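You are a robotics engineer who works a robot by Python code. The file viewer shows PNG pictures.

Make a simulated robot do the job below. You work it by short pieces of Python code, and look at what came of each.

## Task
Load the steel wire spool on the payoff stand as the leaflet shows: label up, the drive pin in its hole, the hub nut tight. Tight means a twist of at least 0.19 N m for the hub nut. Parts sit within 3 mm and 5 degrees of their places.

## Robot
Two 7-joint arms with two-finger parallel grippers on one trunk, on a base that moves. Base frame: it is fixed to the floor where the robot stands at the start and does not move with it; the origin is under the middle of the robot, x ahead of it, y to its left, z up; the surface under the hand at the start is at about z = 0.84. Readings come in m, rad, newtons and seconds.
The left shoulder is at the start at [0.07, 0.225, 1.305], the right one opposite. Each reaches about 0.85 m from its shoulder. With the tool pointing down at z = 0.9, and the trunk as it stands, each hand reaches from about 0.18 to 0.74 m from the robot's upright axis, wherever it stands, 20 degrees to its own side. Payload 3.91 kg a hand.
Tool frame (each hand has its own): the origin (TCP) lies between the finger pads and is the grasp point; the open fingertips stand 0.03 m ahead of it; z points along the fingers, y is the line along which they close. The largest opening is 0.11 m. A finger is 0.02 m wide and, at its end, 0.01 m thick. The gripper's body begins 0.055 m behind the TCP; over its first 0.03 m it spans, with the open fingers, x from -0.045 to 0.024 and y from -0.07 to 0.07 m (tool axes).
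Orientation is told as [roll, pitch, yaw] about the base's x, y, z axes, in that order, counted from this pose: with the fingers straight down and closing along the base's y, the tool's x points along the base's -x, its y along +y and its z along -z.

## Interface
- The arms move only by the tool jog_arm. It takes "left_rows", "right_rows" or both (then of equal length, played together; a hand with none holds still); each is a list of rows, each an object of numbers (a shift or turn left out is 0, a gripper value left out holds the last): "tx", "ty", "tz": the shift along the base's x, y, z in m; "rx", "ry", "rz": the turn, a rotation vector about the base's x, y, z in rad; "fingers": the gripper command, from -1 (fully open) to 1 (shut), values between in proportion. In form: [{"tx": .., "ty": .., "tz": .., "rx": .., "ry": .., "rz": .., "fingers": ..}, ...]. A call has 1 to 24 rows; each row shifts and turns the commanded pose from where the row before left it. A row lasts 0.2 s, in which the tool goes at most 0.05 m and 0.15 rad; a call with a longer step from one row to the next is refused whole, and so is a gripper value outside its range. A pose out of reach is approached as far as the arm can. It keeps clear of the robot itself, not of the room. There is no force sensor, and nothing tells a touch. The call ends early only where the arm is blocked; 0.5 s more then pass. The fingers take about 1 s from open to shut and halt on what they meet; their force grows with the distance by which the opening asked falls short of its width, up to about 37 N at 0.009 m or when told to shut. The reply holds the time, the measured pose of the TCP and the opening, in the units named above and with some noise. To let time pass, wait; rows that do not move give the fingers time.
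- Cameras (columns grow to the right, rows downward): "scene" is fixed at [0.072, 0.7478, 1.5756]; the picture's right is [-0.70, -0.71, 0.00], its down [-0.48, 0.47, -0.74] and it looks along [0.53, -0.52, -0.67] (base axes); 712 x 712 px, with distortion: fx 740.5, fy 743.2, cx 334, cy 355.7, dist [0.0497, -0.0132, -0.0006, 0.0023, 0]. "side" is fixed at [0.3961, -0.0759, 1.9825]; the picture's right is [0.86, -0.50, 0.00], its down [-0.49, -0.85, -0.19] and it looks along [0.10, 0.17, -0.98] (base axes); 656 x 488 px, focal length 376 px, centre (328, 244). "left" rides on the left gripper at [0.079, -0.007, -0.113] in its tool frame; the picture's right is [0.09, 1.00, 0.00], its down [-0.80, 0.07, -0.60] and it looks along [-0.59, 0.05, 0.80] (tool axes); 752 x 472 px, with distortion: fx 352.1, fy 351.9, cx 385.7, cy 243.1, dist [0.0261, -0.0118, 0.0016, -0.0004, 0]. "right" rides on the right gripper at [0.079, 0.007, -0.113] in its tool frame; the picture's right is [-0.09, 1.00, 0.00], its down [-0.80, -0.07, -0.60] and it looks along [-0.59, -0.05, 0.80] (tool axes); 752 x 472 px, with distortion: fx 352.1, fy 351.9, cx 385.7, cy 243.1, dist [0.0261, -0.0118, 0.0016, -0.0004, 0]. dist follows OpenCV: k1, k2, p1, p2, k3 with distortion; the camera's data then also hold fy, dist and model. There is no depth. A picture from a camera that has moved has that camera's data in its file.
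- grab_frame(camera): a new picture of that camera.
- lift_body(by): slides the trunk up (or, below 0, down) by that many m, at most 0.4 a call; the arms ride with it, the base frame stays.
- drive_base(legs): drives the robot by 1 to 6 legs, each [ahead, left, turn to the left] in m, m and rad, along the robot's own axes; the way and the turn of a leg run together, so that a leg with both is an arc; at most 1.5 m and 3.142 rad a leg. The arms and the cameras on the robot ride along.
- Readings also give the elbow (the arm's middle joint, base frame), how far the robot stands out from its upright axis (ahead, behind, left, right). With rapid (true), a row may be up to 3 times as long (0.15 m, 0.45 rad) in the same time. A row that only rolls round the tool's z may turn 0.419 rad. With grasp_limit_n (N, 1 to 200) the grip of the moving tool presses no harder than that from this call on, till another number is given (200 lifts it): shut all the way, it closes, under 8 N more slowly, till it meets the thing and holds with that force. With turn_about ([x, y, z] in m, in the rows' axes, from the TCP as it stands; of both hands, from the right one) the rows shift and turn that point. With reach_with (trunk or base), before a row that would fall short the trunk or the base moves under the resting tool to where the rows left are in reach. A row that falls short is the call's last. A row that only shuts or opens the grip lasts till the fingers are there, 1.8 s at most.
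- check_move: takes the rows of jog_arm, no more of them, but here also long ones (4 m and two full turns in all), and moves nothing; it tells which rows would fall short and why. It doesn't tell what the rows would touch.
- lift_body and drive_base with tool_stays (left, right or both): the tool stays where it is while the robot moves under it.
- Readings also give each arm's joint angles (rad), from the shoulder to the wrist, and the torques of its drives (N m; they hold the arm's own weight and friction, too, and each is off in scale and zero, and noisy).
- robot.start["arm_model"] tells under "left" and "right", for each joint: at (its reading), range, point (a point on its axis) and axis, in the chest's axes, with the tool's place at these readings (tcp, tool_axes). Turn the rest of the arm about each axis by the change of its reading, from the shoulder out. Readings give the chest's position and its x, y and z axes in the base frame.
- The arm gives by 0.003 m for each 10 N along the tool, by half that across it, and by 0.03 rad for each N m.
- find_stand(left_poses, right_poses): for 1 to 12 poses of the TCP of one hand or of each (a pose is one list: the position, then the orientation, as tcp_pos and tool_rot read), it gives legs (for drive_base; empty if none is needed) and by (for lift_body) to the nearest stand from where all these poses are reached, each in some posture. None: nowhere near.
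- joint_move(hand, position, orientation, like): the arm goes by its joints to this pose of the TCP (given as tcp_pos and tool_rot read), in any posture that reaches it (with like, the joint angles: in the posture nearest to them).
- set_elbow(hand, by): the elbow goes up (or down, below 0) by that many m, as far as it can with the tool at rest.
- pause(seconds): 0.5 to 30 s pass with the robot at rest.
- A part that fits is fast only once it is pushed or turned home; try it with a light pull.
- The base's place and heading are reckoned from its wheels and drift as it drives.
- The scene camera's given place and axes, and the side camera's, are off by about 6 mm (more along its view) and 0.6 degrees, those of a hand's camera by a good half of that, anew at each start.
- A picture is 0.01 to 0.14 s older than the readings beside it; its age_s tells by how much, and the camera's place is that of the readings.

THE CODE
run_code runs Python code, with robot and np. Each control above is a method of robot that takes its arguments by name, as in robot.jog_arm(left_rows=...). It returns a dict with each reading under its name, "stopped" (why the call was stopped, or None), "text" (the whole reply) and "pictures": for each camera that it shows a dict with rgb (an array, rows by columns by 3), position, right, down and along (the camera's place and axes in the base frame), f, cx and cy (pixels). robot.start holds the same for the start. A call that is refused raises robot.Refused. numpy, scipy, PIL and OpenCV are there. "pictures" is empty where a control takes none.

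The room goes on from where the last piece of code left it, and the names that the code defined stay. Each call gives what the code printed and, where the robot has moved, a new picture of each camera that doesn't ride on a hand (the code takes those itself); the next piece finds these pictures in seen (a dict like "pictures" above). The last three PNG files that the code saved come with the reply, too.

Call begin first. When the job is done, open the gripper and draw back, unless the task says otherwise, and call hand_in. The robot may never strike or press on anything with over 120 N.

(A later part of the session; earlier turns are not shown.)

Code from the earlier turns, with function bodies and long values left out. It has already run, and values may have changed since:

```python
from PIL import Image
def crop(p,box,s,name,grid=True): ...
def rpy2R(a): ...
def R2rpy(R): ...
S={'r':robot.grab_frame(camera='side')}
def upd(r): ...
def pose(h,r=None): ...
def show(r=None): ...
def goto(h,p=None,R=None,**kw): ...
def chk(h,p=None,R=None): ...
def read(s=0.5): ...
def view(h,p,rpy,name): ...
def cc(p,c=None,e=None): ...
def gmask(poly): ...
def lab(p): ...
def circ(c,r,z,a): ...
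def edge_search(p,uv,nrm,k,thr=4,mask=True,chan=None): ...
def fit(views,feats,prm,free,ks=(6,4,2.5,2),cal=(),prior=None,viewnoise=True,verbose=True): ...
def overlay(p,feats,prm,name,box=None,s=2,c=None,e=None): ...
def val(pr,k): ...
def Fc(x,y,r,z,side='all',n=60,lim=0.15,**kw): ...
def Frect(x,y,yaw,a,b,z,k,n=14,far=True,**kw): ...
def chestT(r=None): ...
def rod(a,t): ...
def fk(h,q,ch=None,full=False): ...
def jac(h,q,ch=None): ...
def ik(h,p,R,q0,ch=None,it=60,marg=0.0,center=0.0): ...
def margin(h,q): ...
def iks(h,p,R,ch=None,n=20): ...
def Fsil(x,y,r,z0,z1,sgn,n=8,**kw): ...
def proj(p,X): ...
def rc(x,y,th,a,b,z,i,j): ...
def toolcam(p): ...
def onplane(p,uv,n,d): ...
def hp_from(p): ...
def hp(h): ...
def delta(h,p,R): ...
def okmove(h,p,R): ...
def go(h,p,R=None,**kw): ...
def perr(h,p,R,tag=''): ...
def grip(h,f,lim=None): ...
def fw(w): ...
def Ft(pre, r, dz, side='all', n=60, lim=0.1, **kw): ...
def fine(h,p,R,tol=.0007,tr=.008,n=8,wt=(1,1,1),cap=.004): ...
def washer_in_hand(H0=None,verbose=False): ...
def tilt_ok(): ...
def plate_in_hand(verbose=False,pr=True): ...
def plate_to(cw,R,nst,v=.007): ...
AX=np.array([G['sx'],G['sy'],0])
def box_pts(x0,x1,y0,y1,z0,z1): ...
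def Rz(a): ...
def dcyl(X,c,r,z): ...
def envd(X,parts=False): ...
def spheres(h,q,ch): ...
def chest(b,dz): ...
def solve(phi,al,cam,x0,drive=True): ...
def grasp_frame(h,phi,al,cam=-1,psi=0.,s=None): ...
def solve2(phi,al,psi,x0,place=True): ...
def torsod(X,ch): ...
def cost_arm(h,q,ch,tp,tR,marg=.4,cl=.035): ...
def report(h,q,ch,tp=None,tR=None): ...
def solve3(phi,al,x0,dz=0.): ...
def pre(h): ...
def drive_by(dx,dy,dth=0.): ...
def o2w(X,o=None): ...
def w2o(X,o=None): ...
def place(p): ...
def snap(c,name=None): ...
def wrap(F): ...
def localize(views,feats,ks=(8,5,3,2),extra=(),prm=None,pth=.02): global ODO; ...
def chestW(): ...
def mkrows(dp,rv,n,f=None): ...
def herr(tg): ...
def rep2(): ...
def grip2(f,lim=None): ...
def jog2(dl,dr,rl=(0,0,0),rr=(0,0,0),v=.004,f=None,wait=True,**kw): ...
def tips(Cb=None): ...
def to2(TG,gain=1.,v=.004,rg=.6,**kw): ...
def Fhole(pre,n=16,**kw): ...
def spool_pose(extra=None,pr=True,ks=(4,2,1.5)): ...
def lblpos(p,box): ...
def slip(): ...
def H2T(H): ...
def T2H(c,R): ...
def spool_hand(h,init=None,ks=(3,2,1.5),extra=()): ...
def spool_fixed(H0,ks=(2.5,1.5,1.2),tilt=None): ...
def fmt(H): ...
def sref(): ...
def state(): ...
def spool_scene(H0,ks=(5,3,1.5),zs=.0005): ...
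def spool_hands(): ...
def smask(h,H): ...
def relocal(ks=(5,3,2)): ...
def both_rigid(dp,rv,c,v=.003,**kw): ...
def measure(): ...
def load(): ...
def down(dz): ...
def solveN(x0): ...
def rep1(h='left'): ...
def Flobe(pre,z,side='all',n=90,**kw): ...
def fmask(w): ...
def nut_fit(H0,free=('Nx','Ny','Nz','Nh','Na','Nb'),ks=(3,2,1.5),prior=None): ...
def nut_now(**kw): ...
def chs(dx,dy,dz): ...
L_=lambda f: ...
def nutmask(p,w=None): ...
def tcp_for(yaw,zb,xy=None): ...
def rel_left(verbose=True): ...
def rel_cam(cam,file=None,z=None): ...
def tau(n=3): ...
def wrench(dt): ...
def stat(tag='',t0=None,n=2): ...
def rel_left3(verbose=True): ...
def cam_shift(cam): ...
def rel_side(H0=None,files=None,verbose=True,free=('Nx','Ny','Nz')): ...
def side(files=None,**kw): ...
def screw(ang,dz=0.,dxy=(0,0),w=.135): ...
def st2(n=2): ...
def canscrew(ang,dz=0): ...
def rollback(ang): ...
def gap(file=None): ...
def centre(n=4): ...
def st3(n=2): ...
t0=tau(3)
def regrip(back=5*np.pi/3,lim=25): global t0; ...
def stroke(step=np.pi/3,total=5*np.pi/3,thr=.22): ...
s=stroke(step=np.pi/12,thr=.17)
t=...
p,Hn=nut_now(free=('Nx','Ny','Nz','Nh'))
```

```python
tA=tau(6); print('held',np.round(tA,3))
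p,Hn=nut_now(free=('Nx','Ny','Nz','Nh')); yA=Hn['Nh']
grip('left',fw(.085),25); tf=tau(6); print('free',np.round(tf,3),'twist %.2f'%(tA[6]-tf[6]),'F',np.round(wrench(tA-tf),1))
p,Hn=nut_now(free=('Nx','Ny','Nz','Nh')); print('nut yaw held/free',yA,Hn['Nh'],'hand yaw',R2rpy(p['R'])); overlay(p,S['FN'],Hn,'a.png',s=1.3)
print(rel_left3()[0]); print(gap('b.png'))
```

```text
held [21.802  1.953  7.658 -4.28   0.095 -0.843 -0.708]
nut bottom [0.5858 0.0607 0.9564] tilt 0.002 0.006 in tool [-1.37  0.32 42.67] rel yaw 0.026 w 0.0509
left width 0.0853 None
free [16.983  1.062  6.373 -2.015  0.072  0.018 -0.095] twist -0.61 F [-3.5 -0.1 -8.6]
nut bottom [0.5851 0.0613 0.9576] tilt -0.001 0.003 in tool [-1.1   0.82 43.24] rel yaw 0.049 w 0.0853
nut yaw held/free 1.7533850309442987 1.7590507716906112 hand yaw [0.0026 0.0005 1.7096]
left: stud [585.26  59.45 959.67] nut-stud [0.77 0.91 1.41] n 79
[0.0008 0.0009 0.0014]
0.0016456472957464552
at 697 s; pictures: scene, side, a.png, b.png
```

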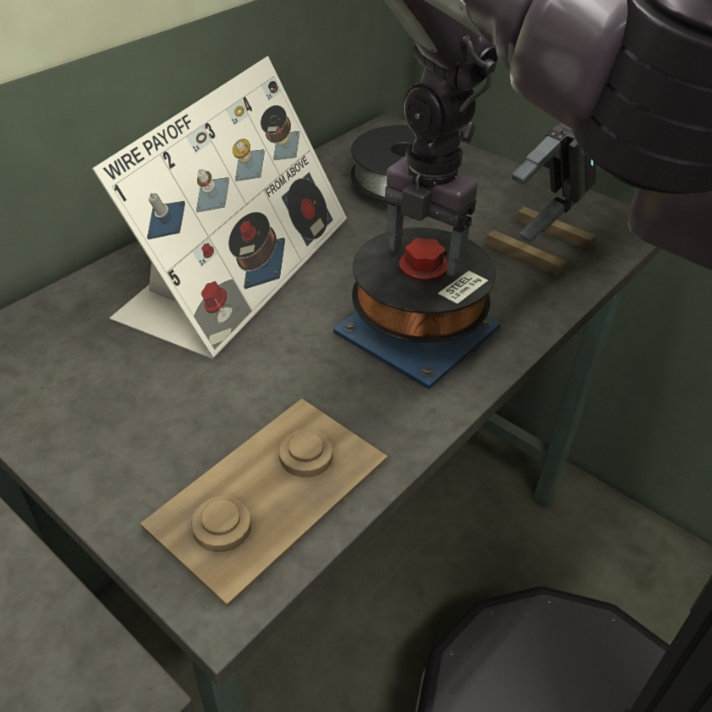

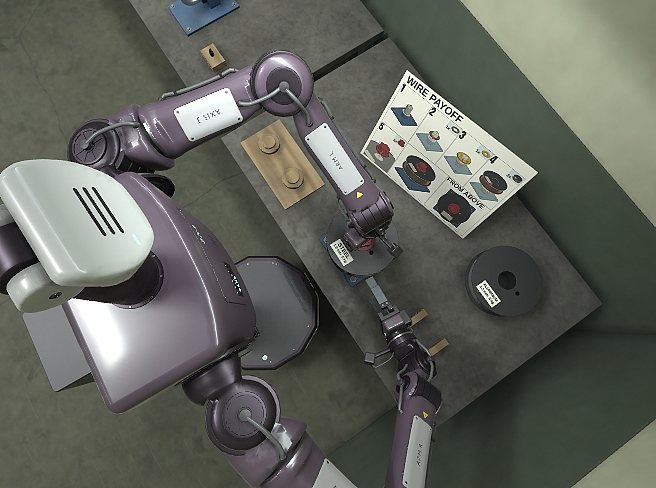

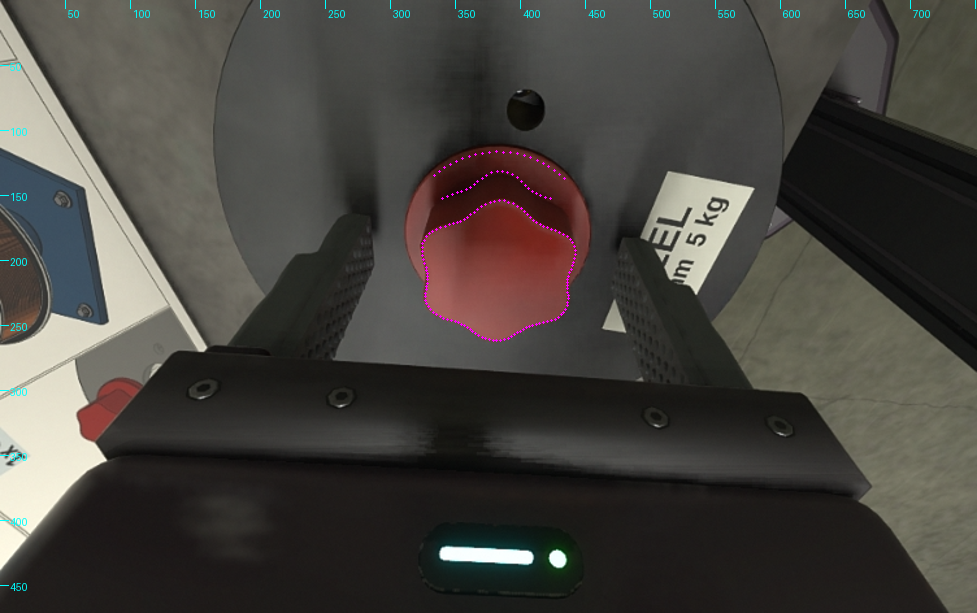

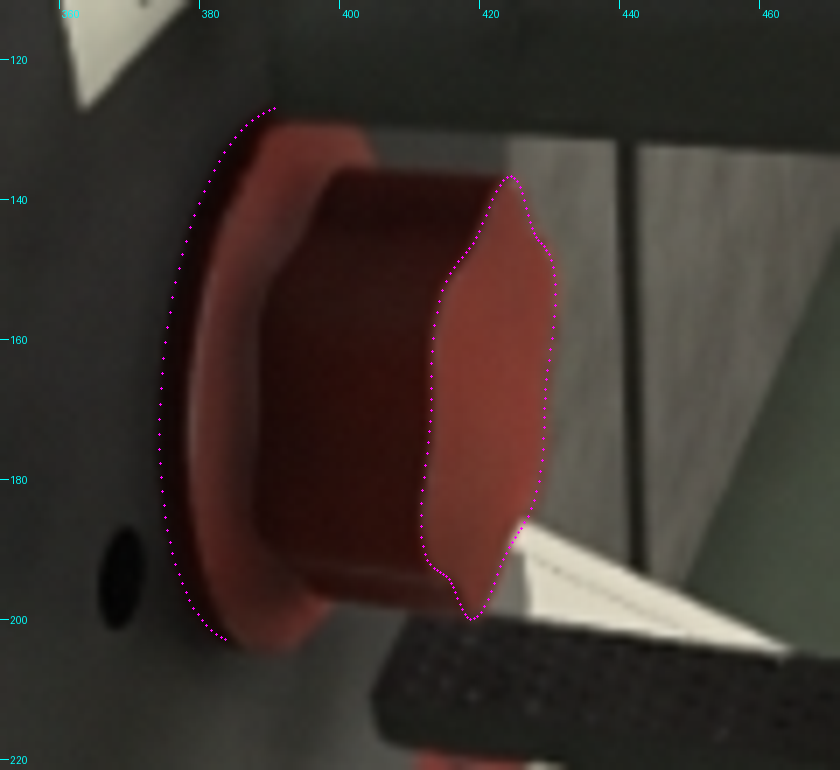

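```python
grip('left',fw(.10),25)
pl,Rl=hp('left'); go('left',pl+[0,0,.065],None,v=.015); read(); rep1()
p=snap('left'); crop(p,(250,0,520,240),4,'a.png')
qR=np.array(S['r']['right_joint angles']); c=chestW()
for pos,rp in (([.515,-.115,.99],[1.40,0,-.07]),([.515,-.115,.97],[1.55,0,-.07])):
    q,e=ik('right',np.array(pos),rpy2R(rp),qR,c); report('right',q,c,np.array(pos)); print(okmove('right',pos,rpy2R(rp)))
```

```text
left width 0.1 None
   left [ 1.88 -0.03 -2.18  1.59 -0.95  0.3  -1.38] marg 0.37  clear tab,wall,sp,lf,al [0.319 0.551 0.19  0.343 0.349] torso 0.122 elb [0.51 0.29 1.48]
   right [ 0.96  1.17 -2.02  1.53  0.27  1.05  2.38] marg 0.55 err 0.0000 clear tab,wall,sp,lf,al [0.121 0.155 0.234 0.397 0.251] torso 0.233 elb [ 0.32 -0.4   1.32]
True
   right [ 0.69  1.04 -1.82  1.31  0.53  1.22  2.55] marg 0.45 err 0.0000 clear tab,wall,sp,lf,al [0.07  0.177 0.224 0.384 0.239] torso 0.248 elb [ 0.32 -0.38  1.27]
True
at 700 s; pictures: scene, side, a.png
```

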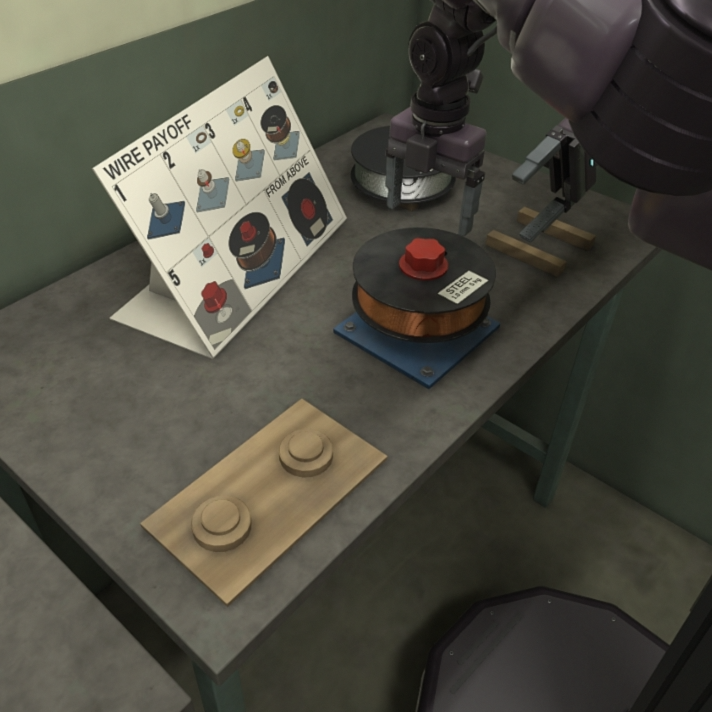

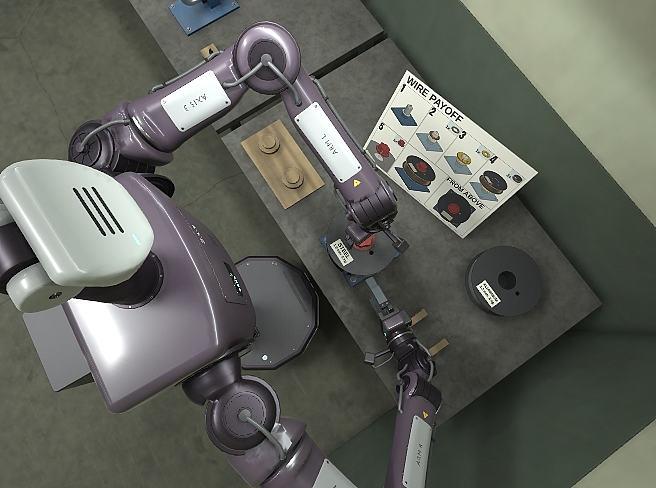

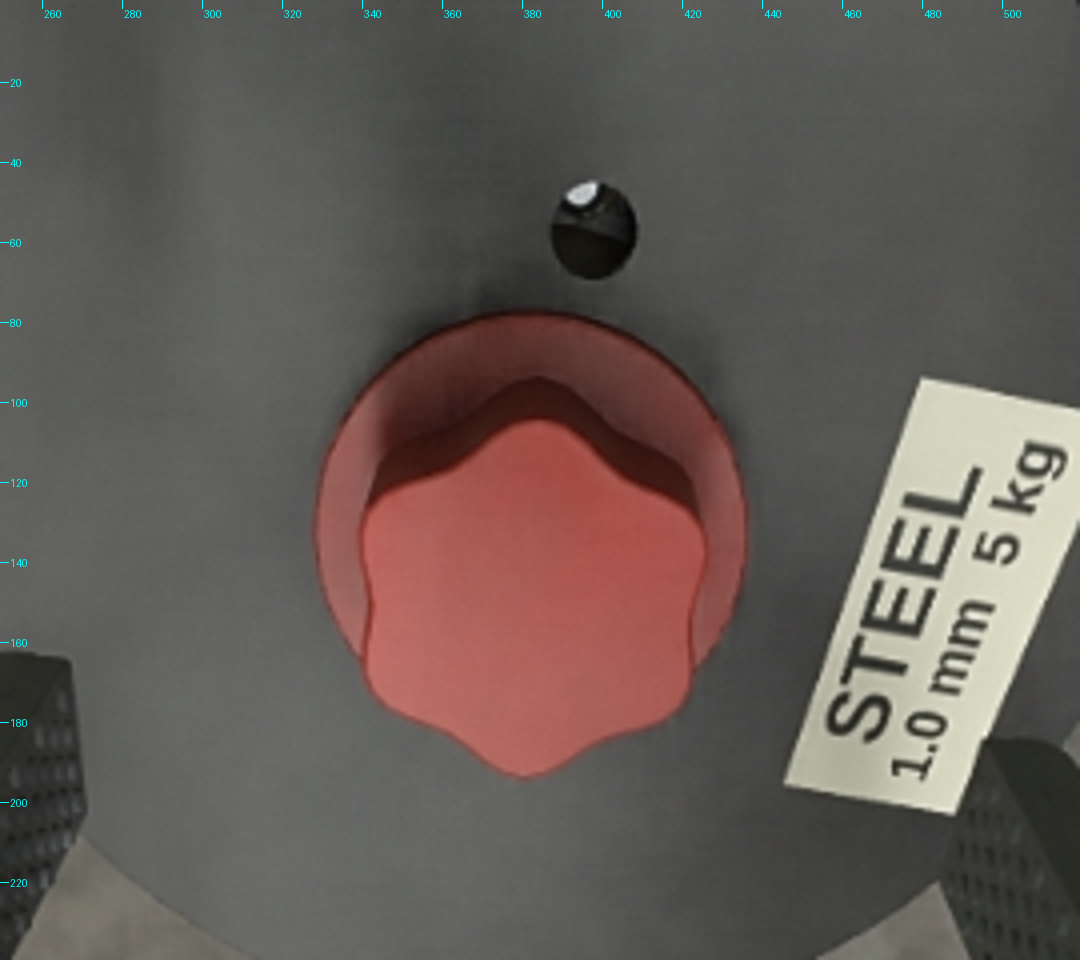

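```python
pl,Rl=hp('left'); go('left',[.56,.30,1.075],None,v=.025); read(); rep1()
go('right',[.515,-.118,1.0],rpy2R([1.40,0,-.07]),v=.015,w=.06); read(); rep1('right')
go('right',[.515,-.118,.972],rpy2R([1.55,0,-.07]),v=.01,w=.05); read(); rep1('right')
pr=snap('right'); print(cc(pr)['position'])
u=proj(cc(pr),np.array([[AX[0],AX[1],.925]]))[0].astype(int)
im=crop(pr,(u[0]-120,max(0,u[1]-140),u[0]+100,u[1]+130),4,'b.png',grid=False)
im=Image.fromarray((255*(np.array(im)/255.)**.65).astype(np.uint8)).rotate(90,expand=True); im.save('b.png')
H=spool_fixed(dict(Sx=AX[0],Sy=AX[1],Sz=.957,Sa=0,Sb=0,Sh=-np.pi/2+.05)); print(fmt(H))
```

```text
left [ 1.92  0.78 -2.23  2.03 -1.1   0.05 -1.82] marg 0.34  clear tab,wall,sp,lf,al [0.329 0.792 0.242 0.31  0.507] torso 0.178 elb [0.43 0.52 1.47]
   right [ 0.97  1.21 -2.    1.56  0.21  1.05  2.35] marg 0.57  clear tab,wall,sp,lf,al [0.133 0.152 0.245 0.406 0.258] torso 0.231 elb [ 0.31 -0.4   1.32]
   right [ 0.66  1.06 -1.75  1.32  0.44  1.24  2.49] marg 0.51  clear tab,wall,sp,lf,al [0.074 0.176 0.229 0.387 0.24 ] torso 0.252 elb [ 0.31 -0.38  1.27]
[ 0.4307 -0.2282  0.9792]
c 0.5848 0.0585 0.9572 tilt -0.0039 -0.0012 hole 0.0387
at 706 s; pictures: scene, side, b.png
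```

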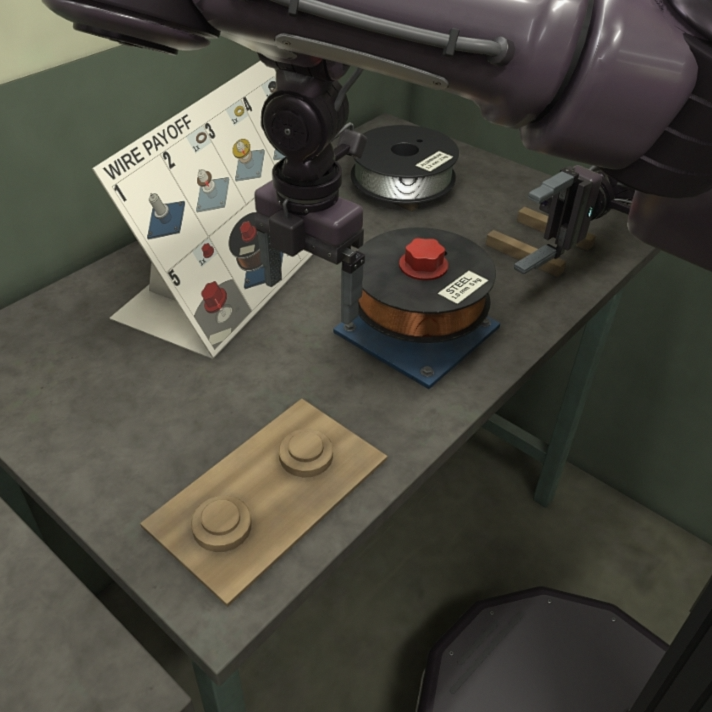

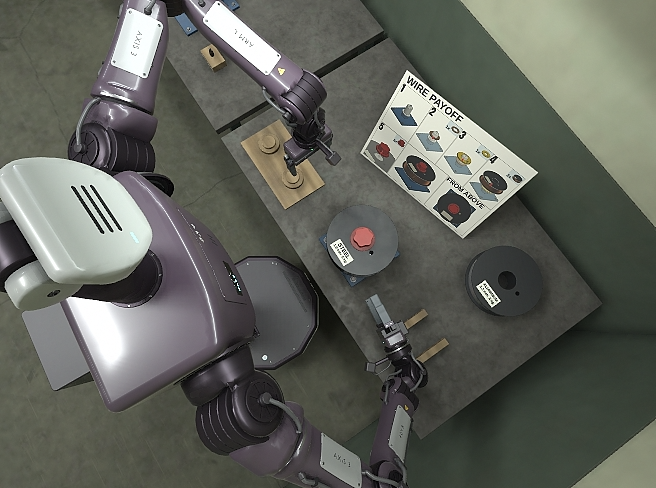

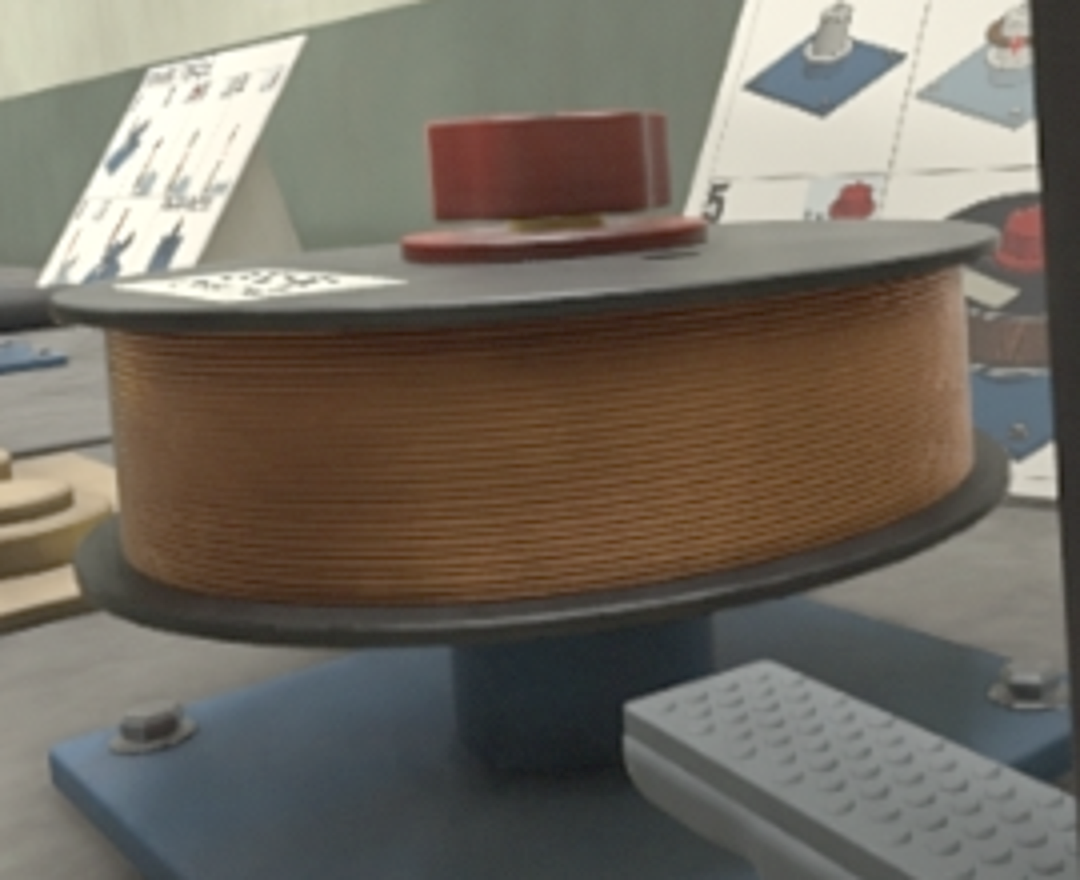

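```python
go('right',[.50,-.13,1.02],rpy2R([1.35,0,-.07]),v=.015,w=.06); read(); rep1('right')
go('right',[.44,-.19,1.06],rpy2R([1.25,0,-.07]),v=.02,w=.06); read()
grip('left',-1,200)
go('left',[.53,.37,1.08],None,v=.025); read(3); rep2(); show()
H=spool_fixed(H); print(fmt(H))
crop(S['sd'],(300,60,600,400),3.2,'a.png',grid=False)
```

```text
right [ 1.08  1.32 -2.05  1.69  0.06  1.02  2.26] marg 0.52  clear tab,wall,sp,lf,al [0.165 0.143 0.266 0.434 0.285] torso 0.215 elb [ 0.29 -0.41  1.35]
left width 0.1103 None
   left [ 1.97  1.08 -2.25  2.13 -1.2  -0.01 -2.01] marg 0.27  clear tab,wall,sp,lf,al [0.331 0.864 0.29  0.336 0.575] torso 0.175 elb [0.36 0.58 1.45]
   right [ 1.21  1.66 -2.02  1.87 -0.41  1.03  1.94] marg 0.54  clear tab,wall,sp,lf,al [0.222 0.134 0.356 0.529 0.37 ] torso 0.225 elb [ 0.2  -0.43  1.39]
left [0.5264 0.3684 1.077 ] [ 0.005 -0.003  1.71 ] w 0.1103 q [1.97, 1.079, -2.251, 2.133, -1.201, -0.01, -2.011] tau [11.99, -2.86, 7.17, -0.15, 0.09, 0.03, -0.08] elb [0.3634, 0.5832, 1.4497]
right [ 0.439  -0.1899  1.0592] [ 1.248 -0.003 -0.069] w 0.1101 q [1.208, 1.658, -2.023, 1.866, -0.414, 1.033, 1.936] tau [4.36, 3.91, 4.79, 2.61, 0.62, 0.91, 0.08] elb [0.2021, -0.4253, 1.3943]
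t 715.7 stopped None base [0.1481, 0.0989, -0.005] chest [0.1473, 0.0988, 1.3984]
c 0.5850 0.0584 0.9567 tilt -0.0082 -0.0023 hole 0.0373
at 716 s; pictures: scene, side, a.png
```

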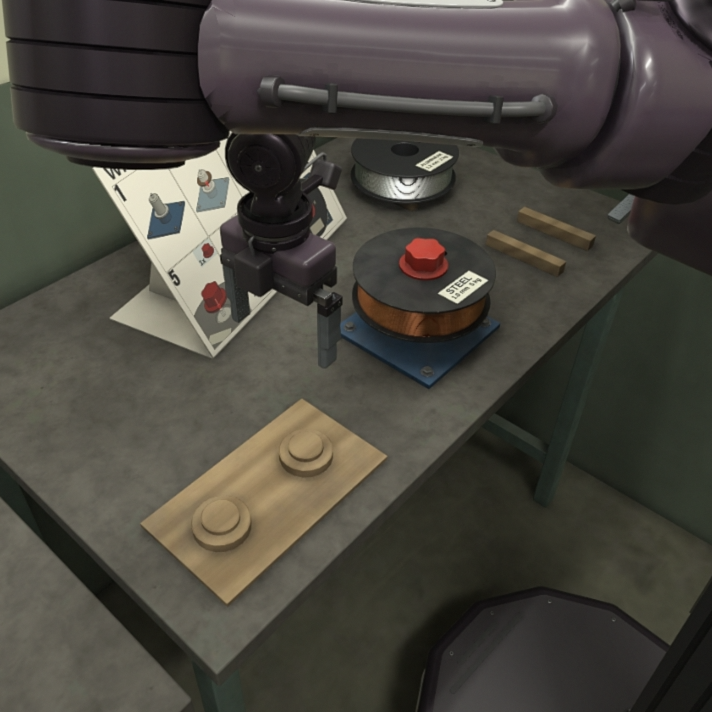

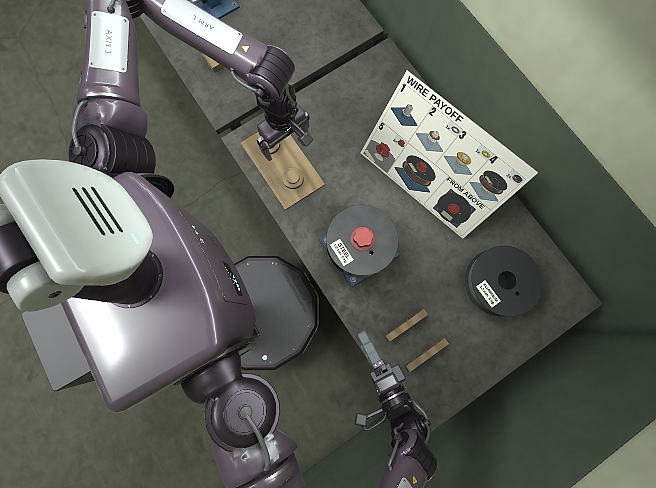

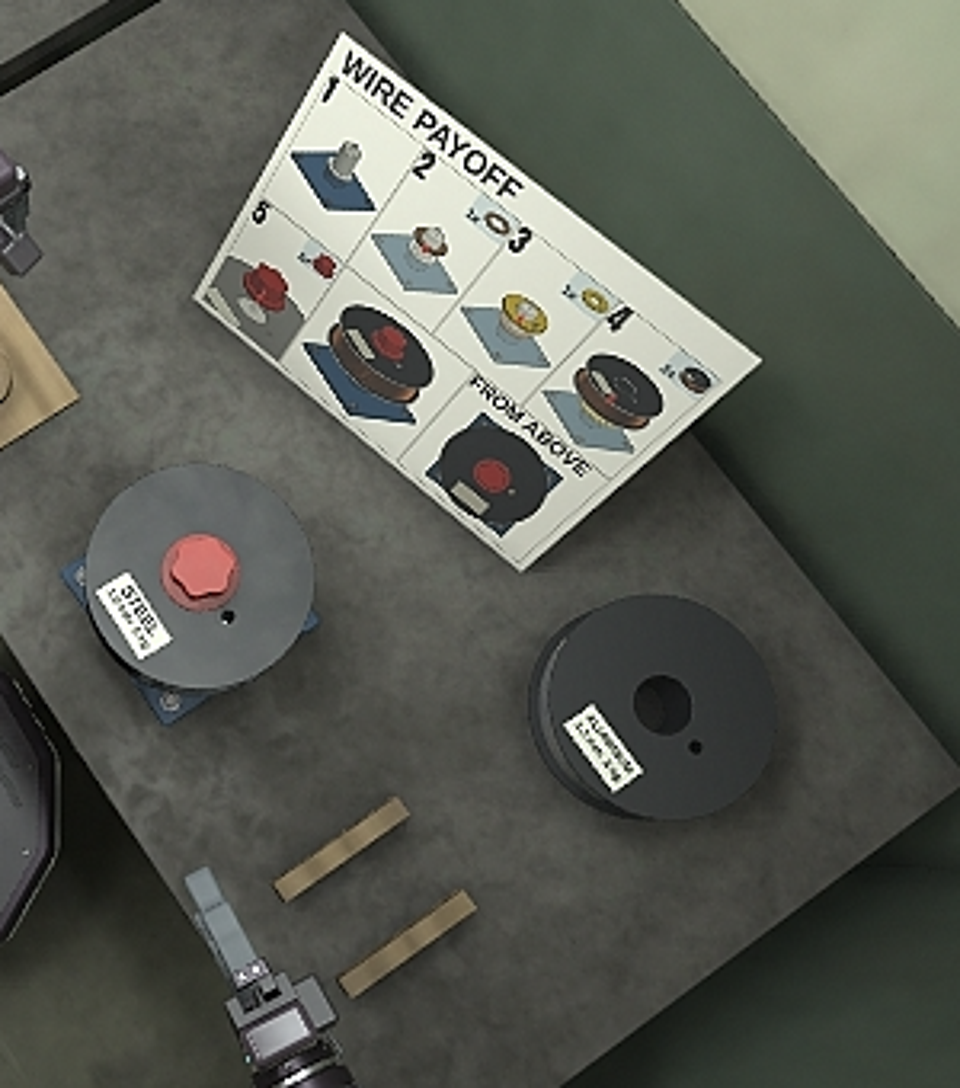

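Request:
hand_in()

```text
Handed in.
```

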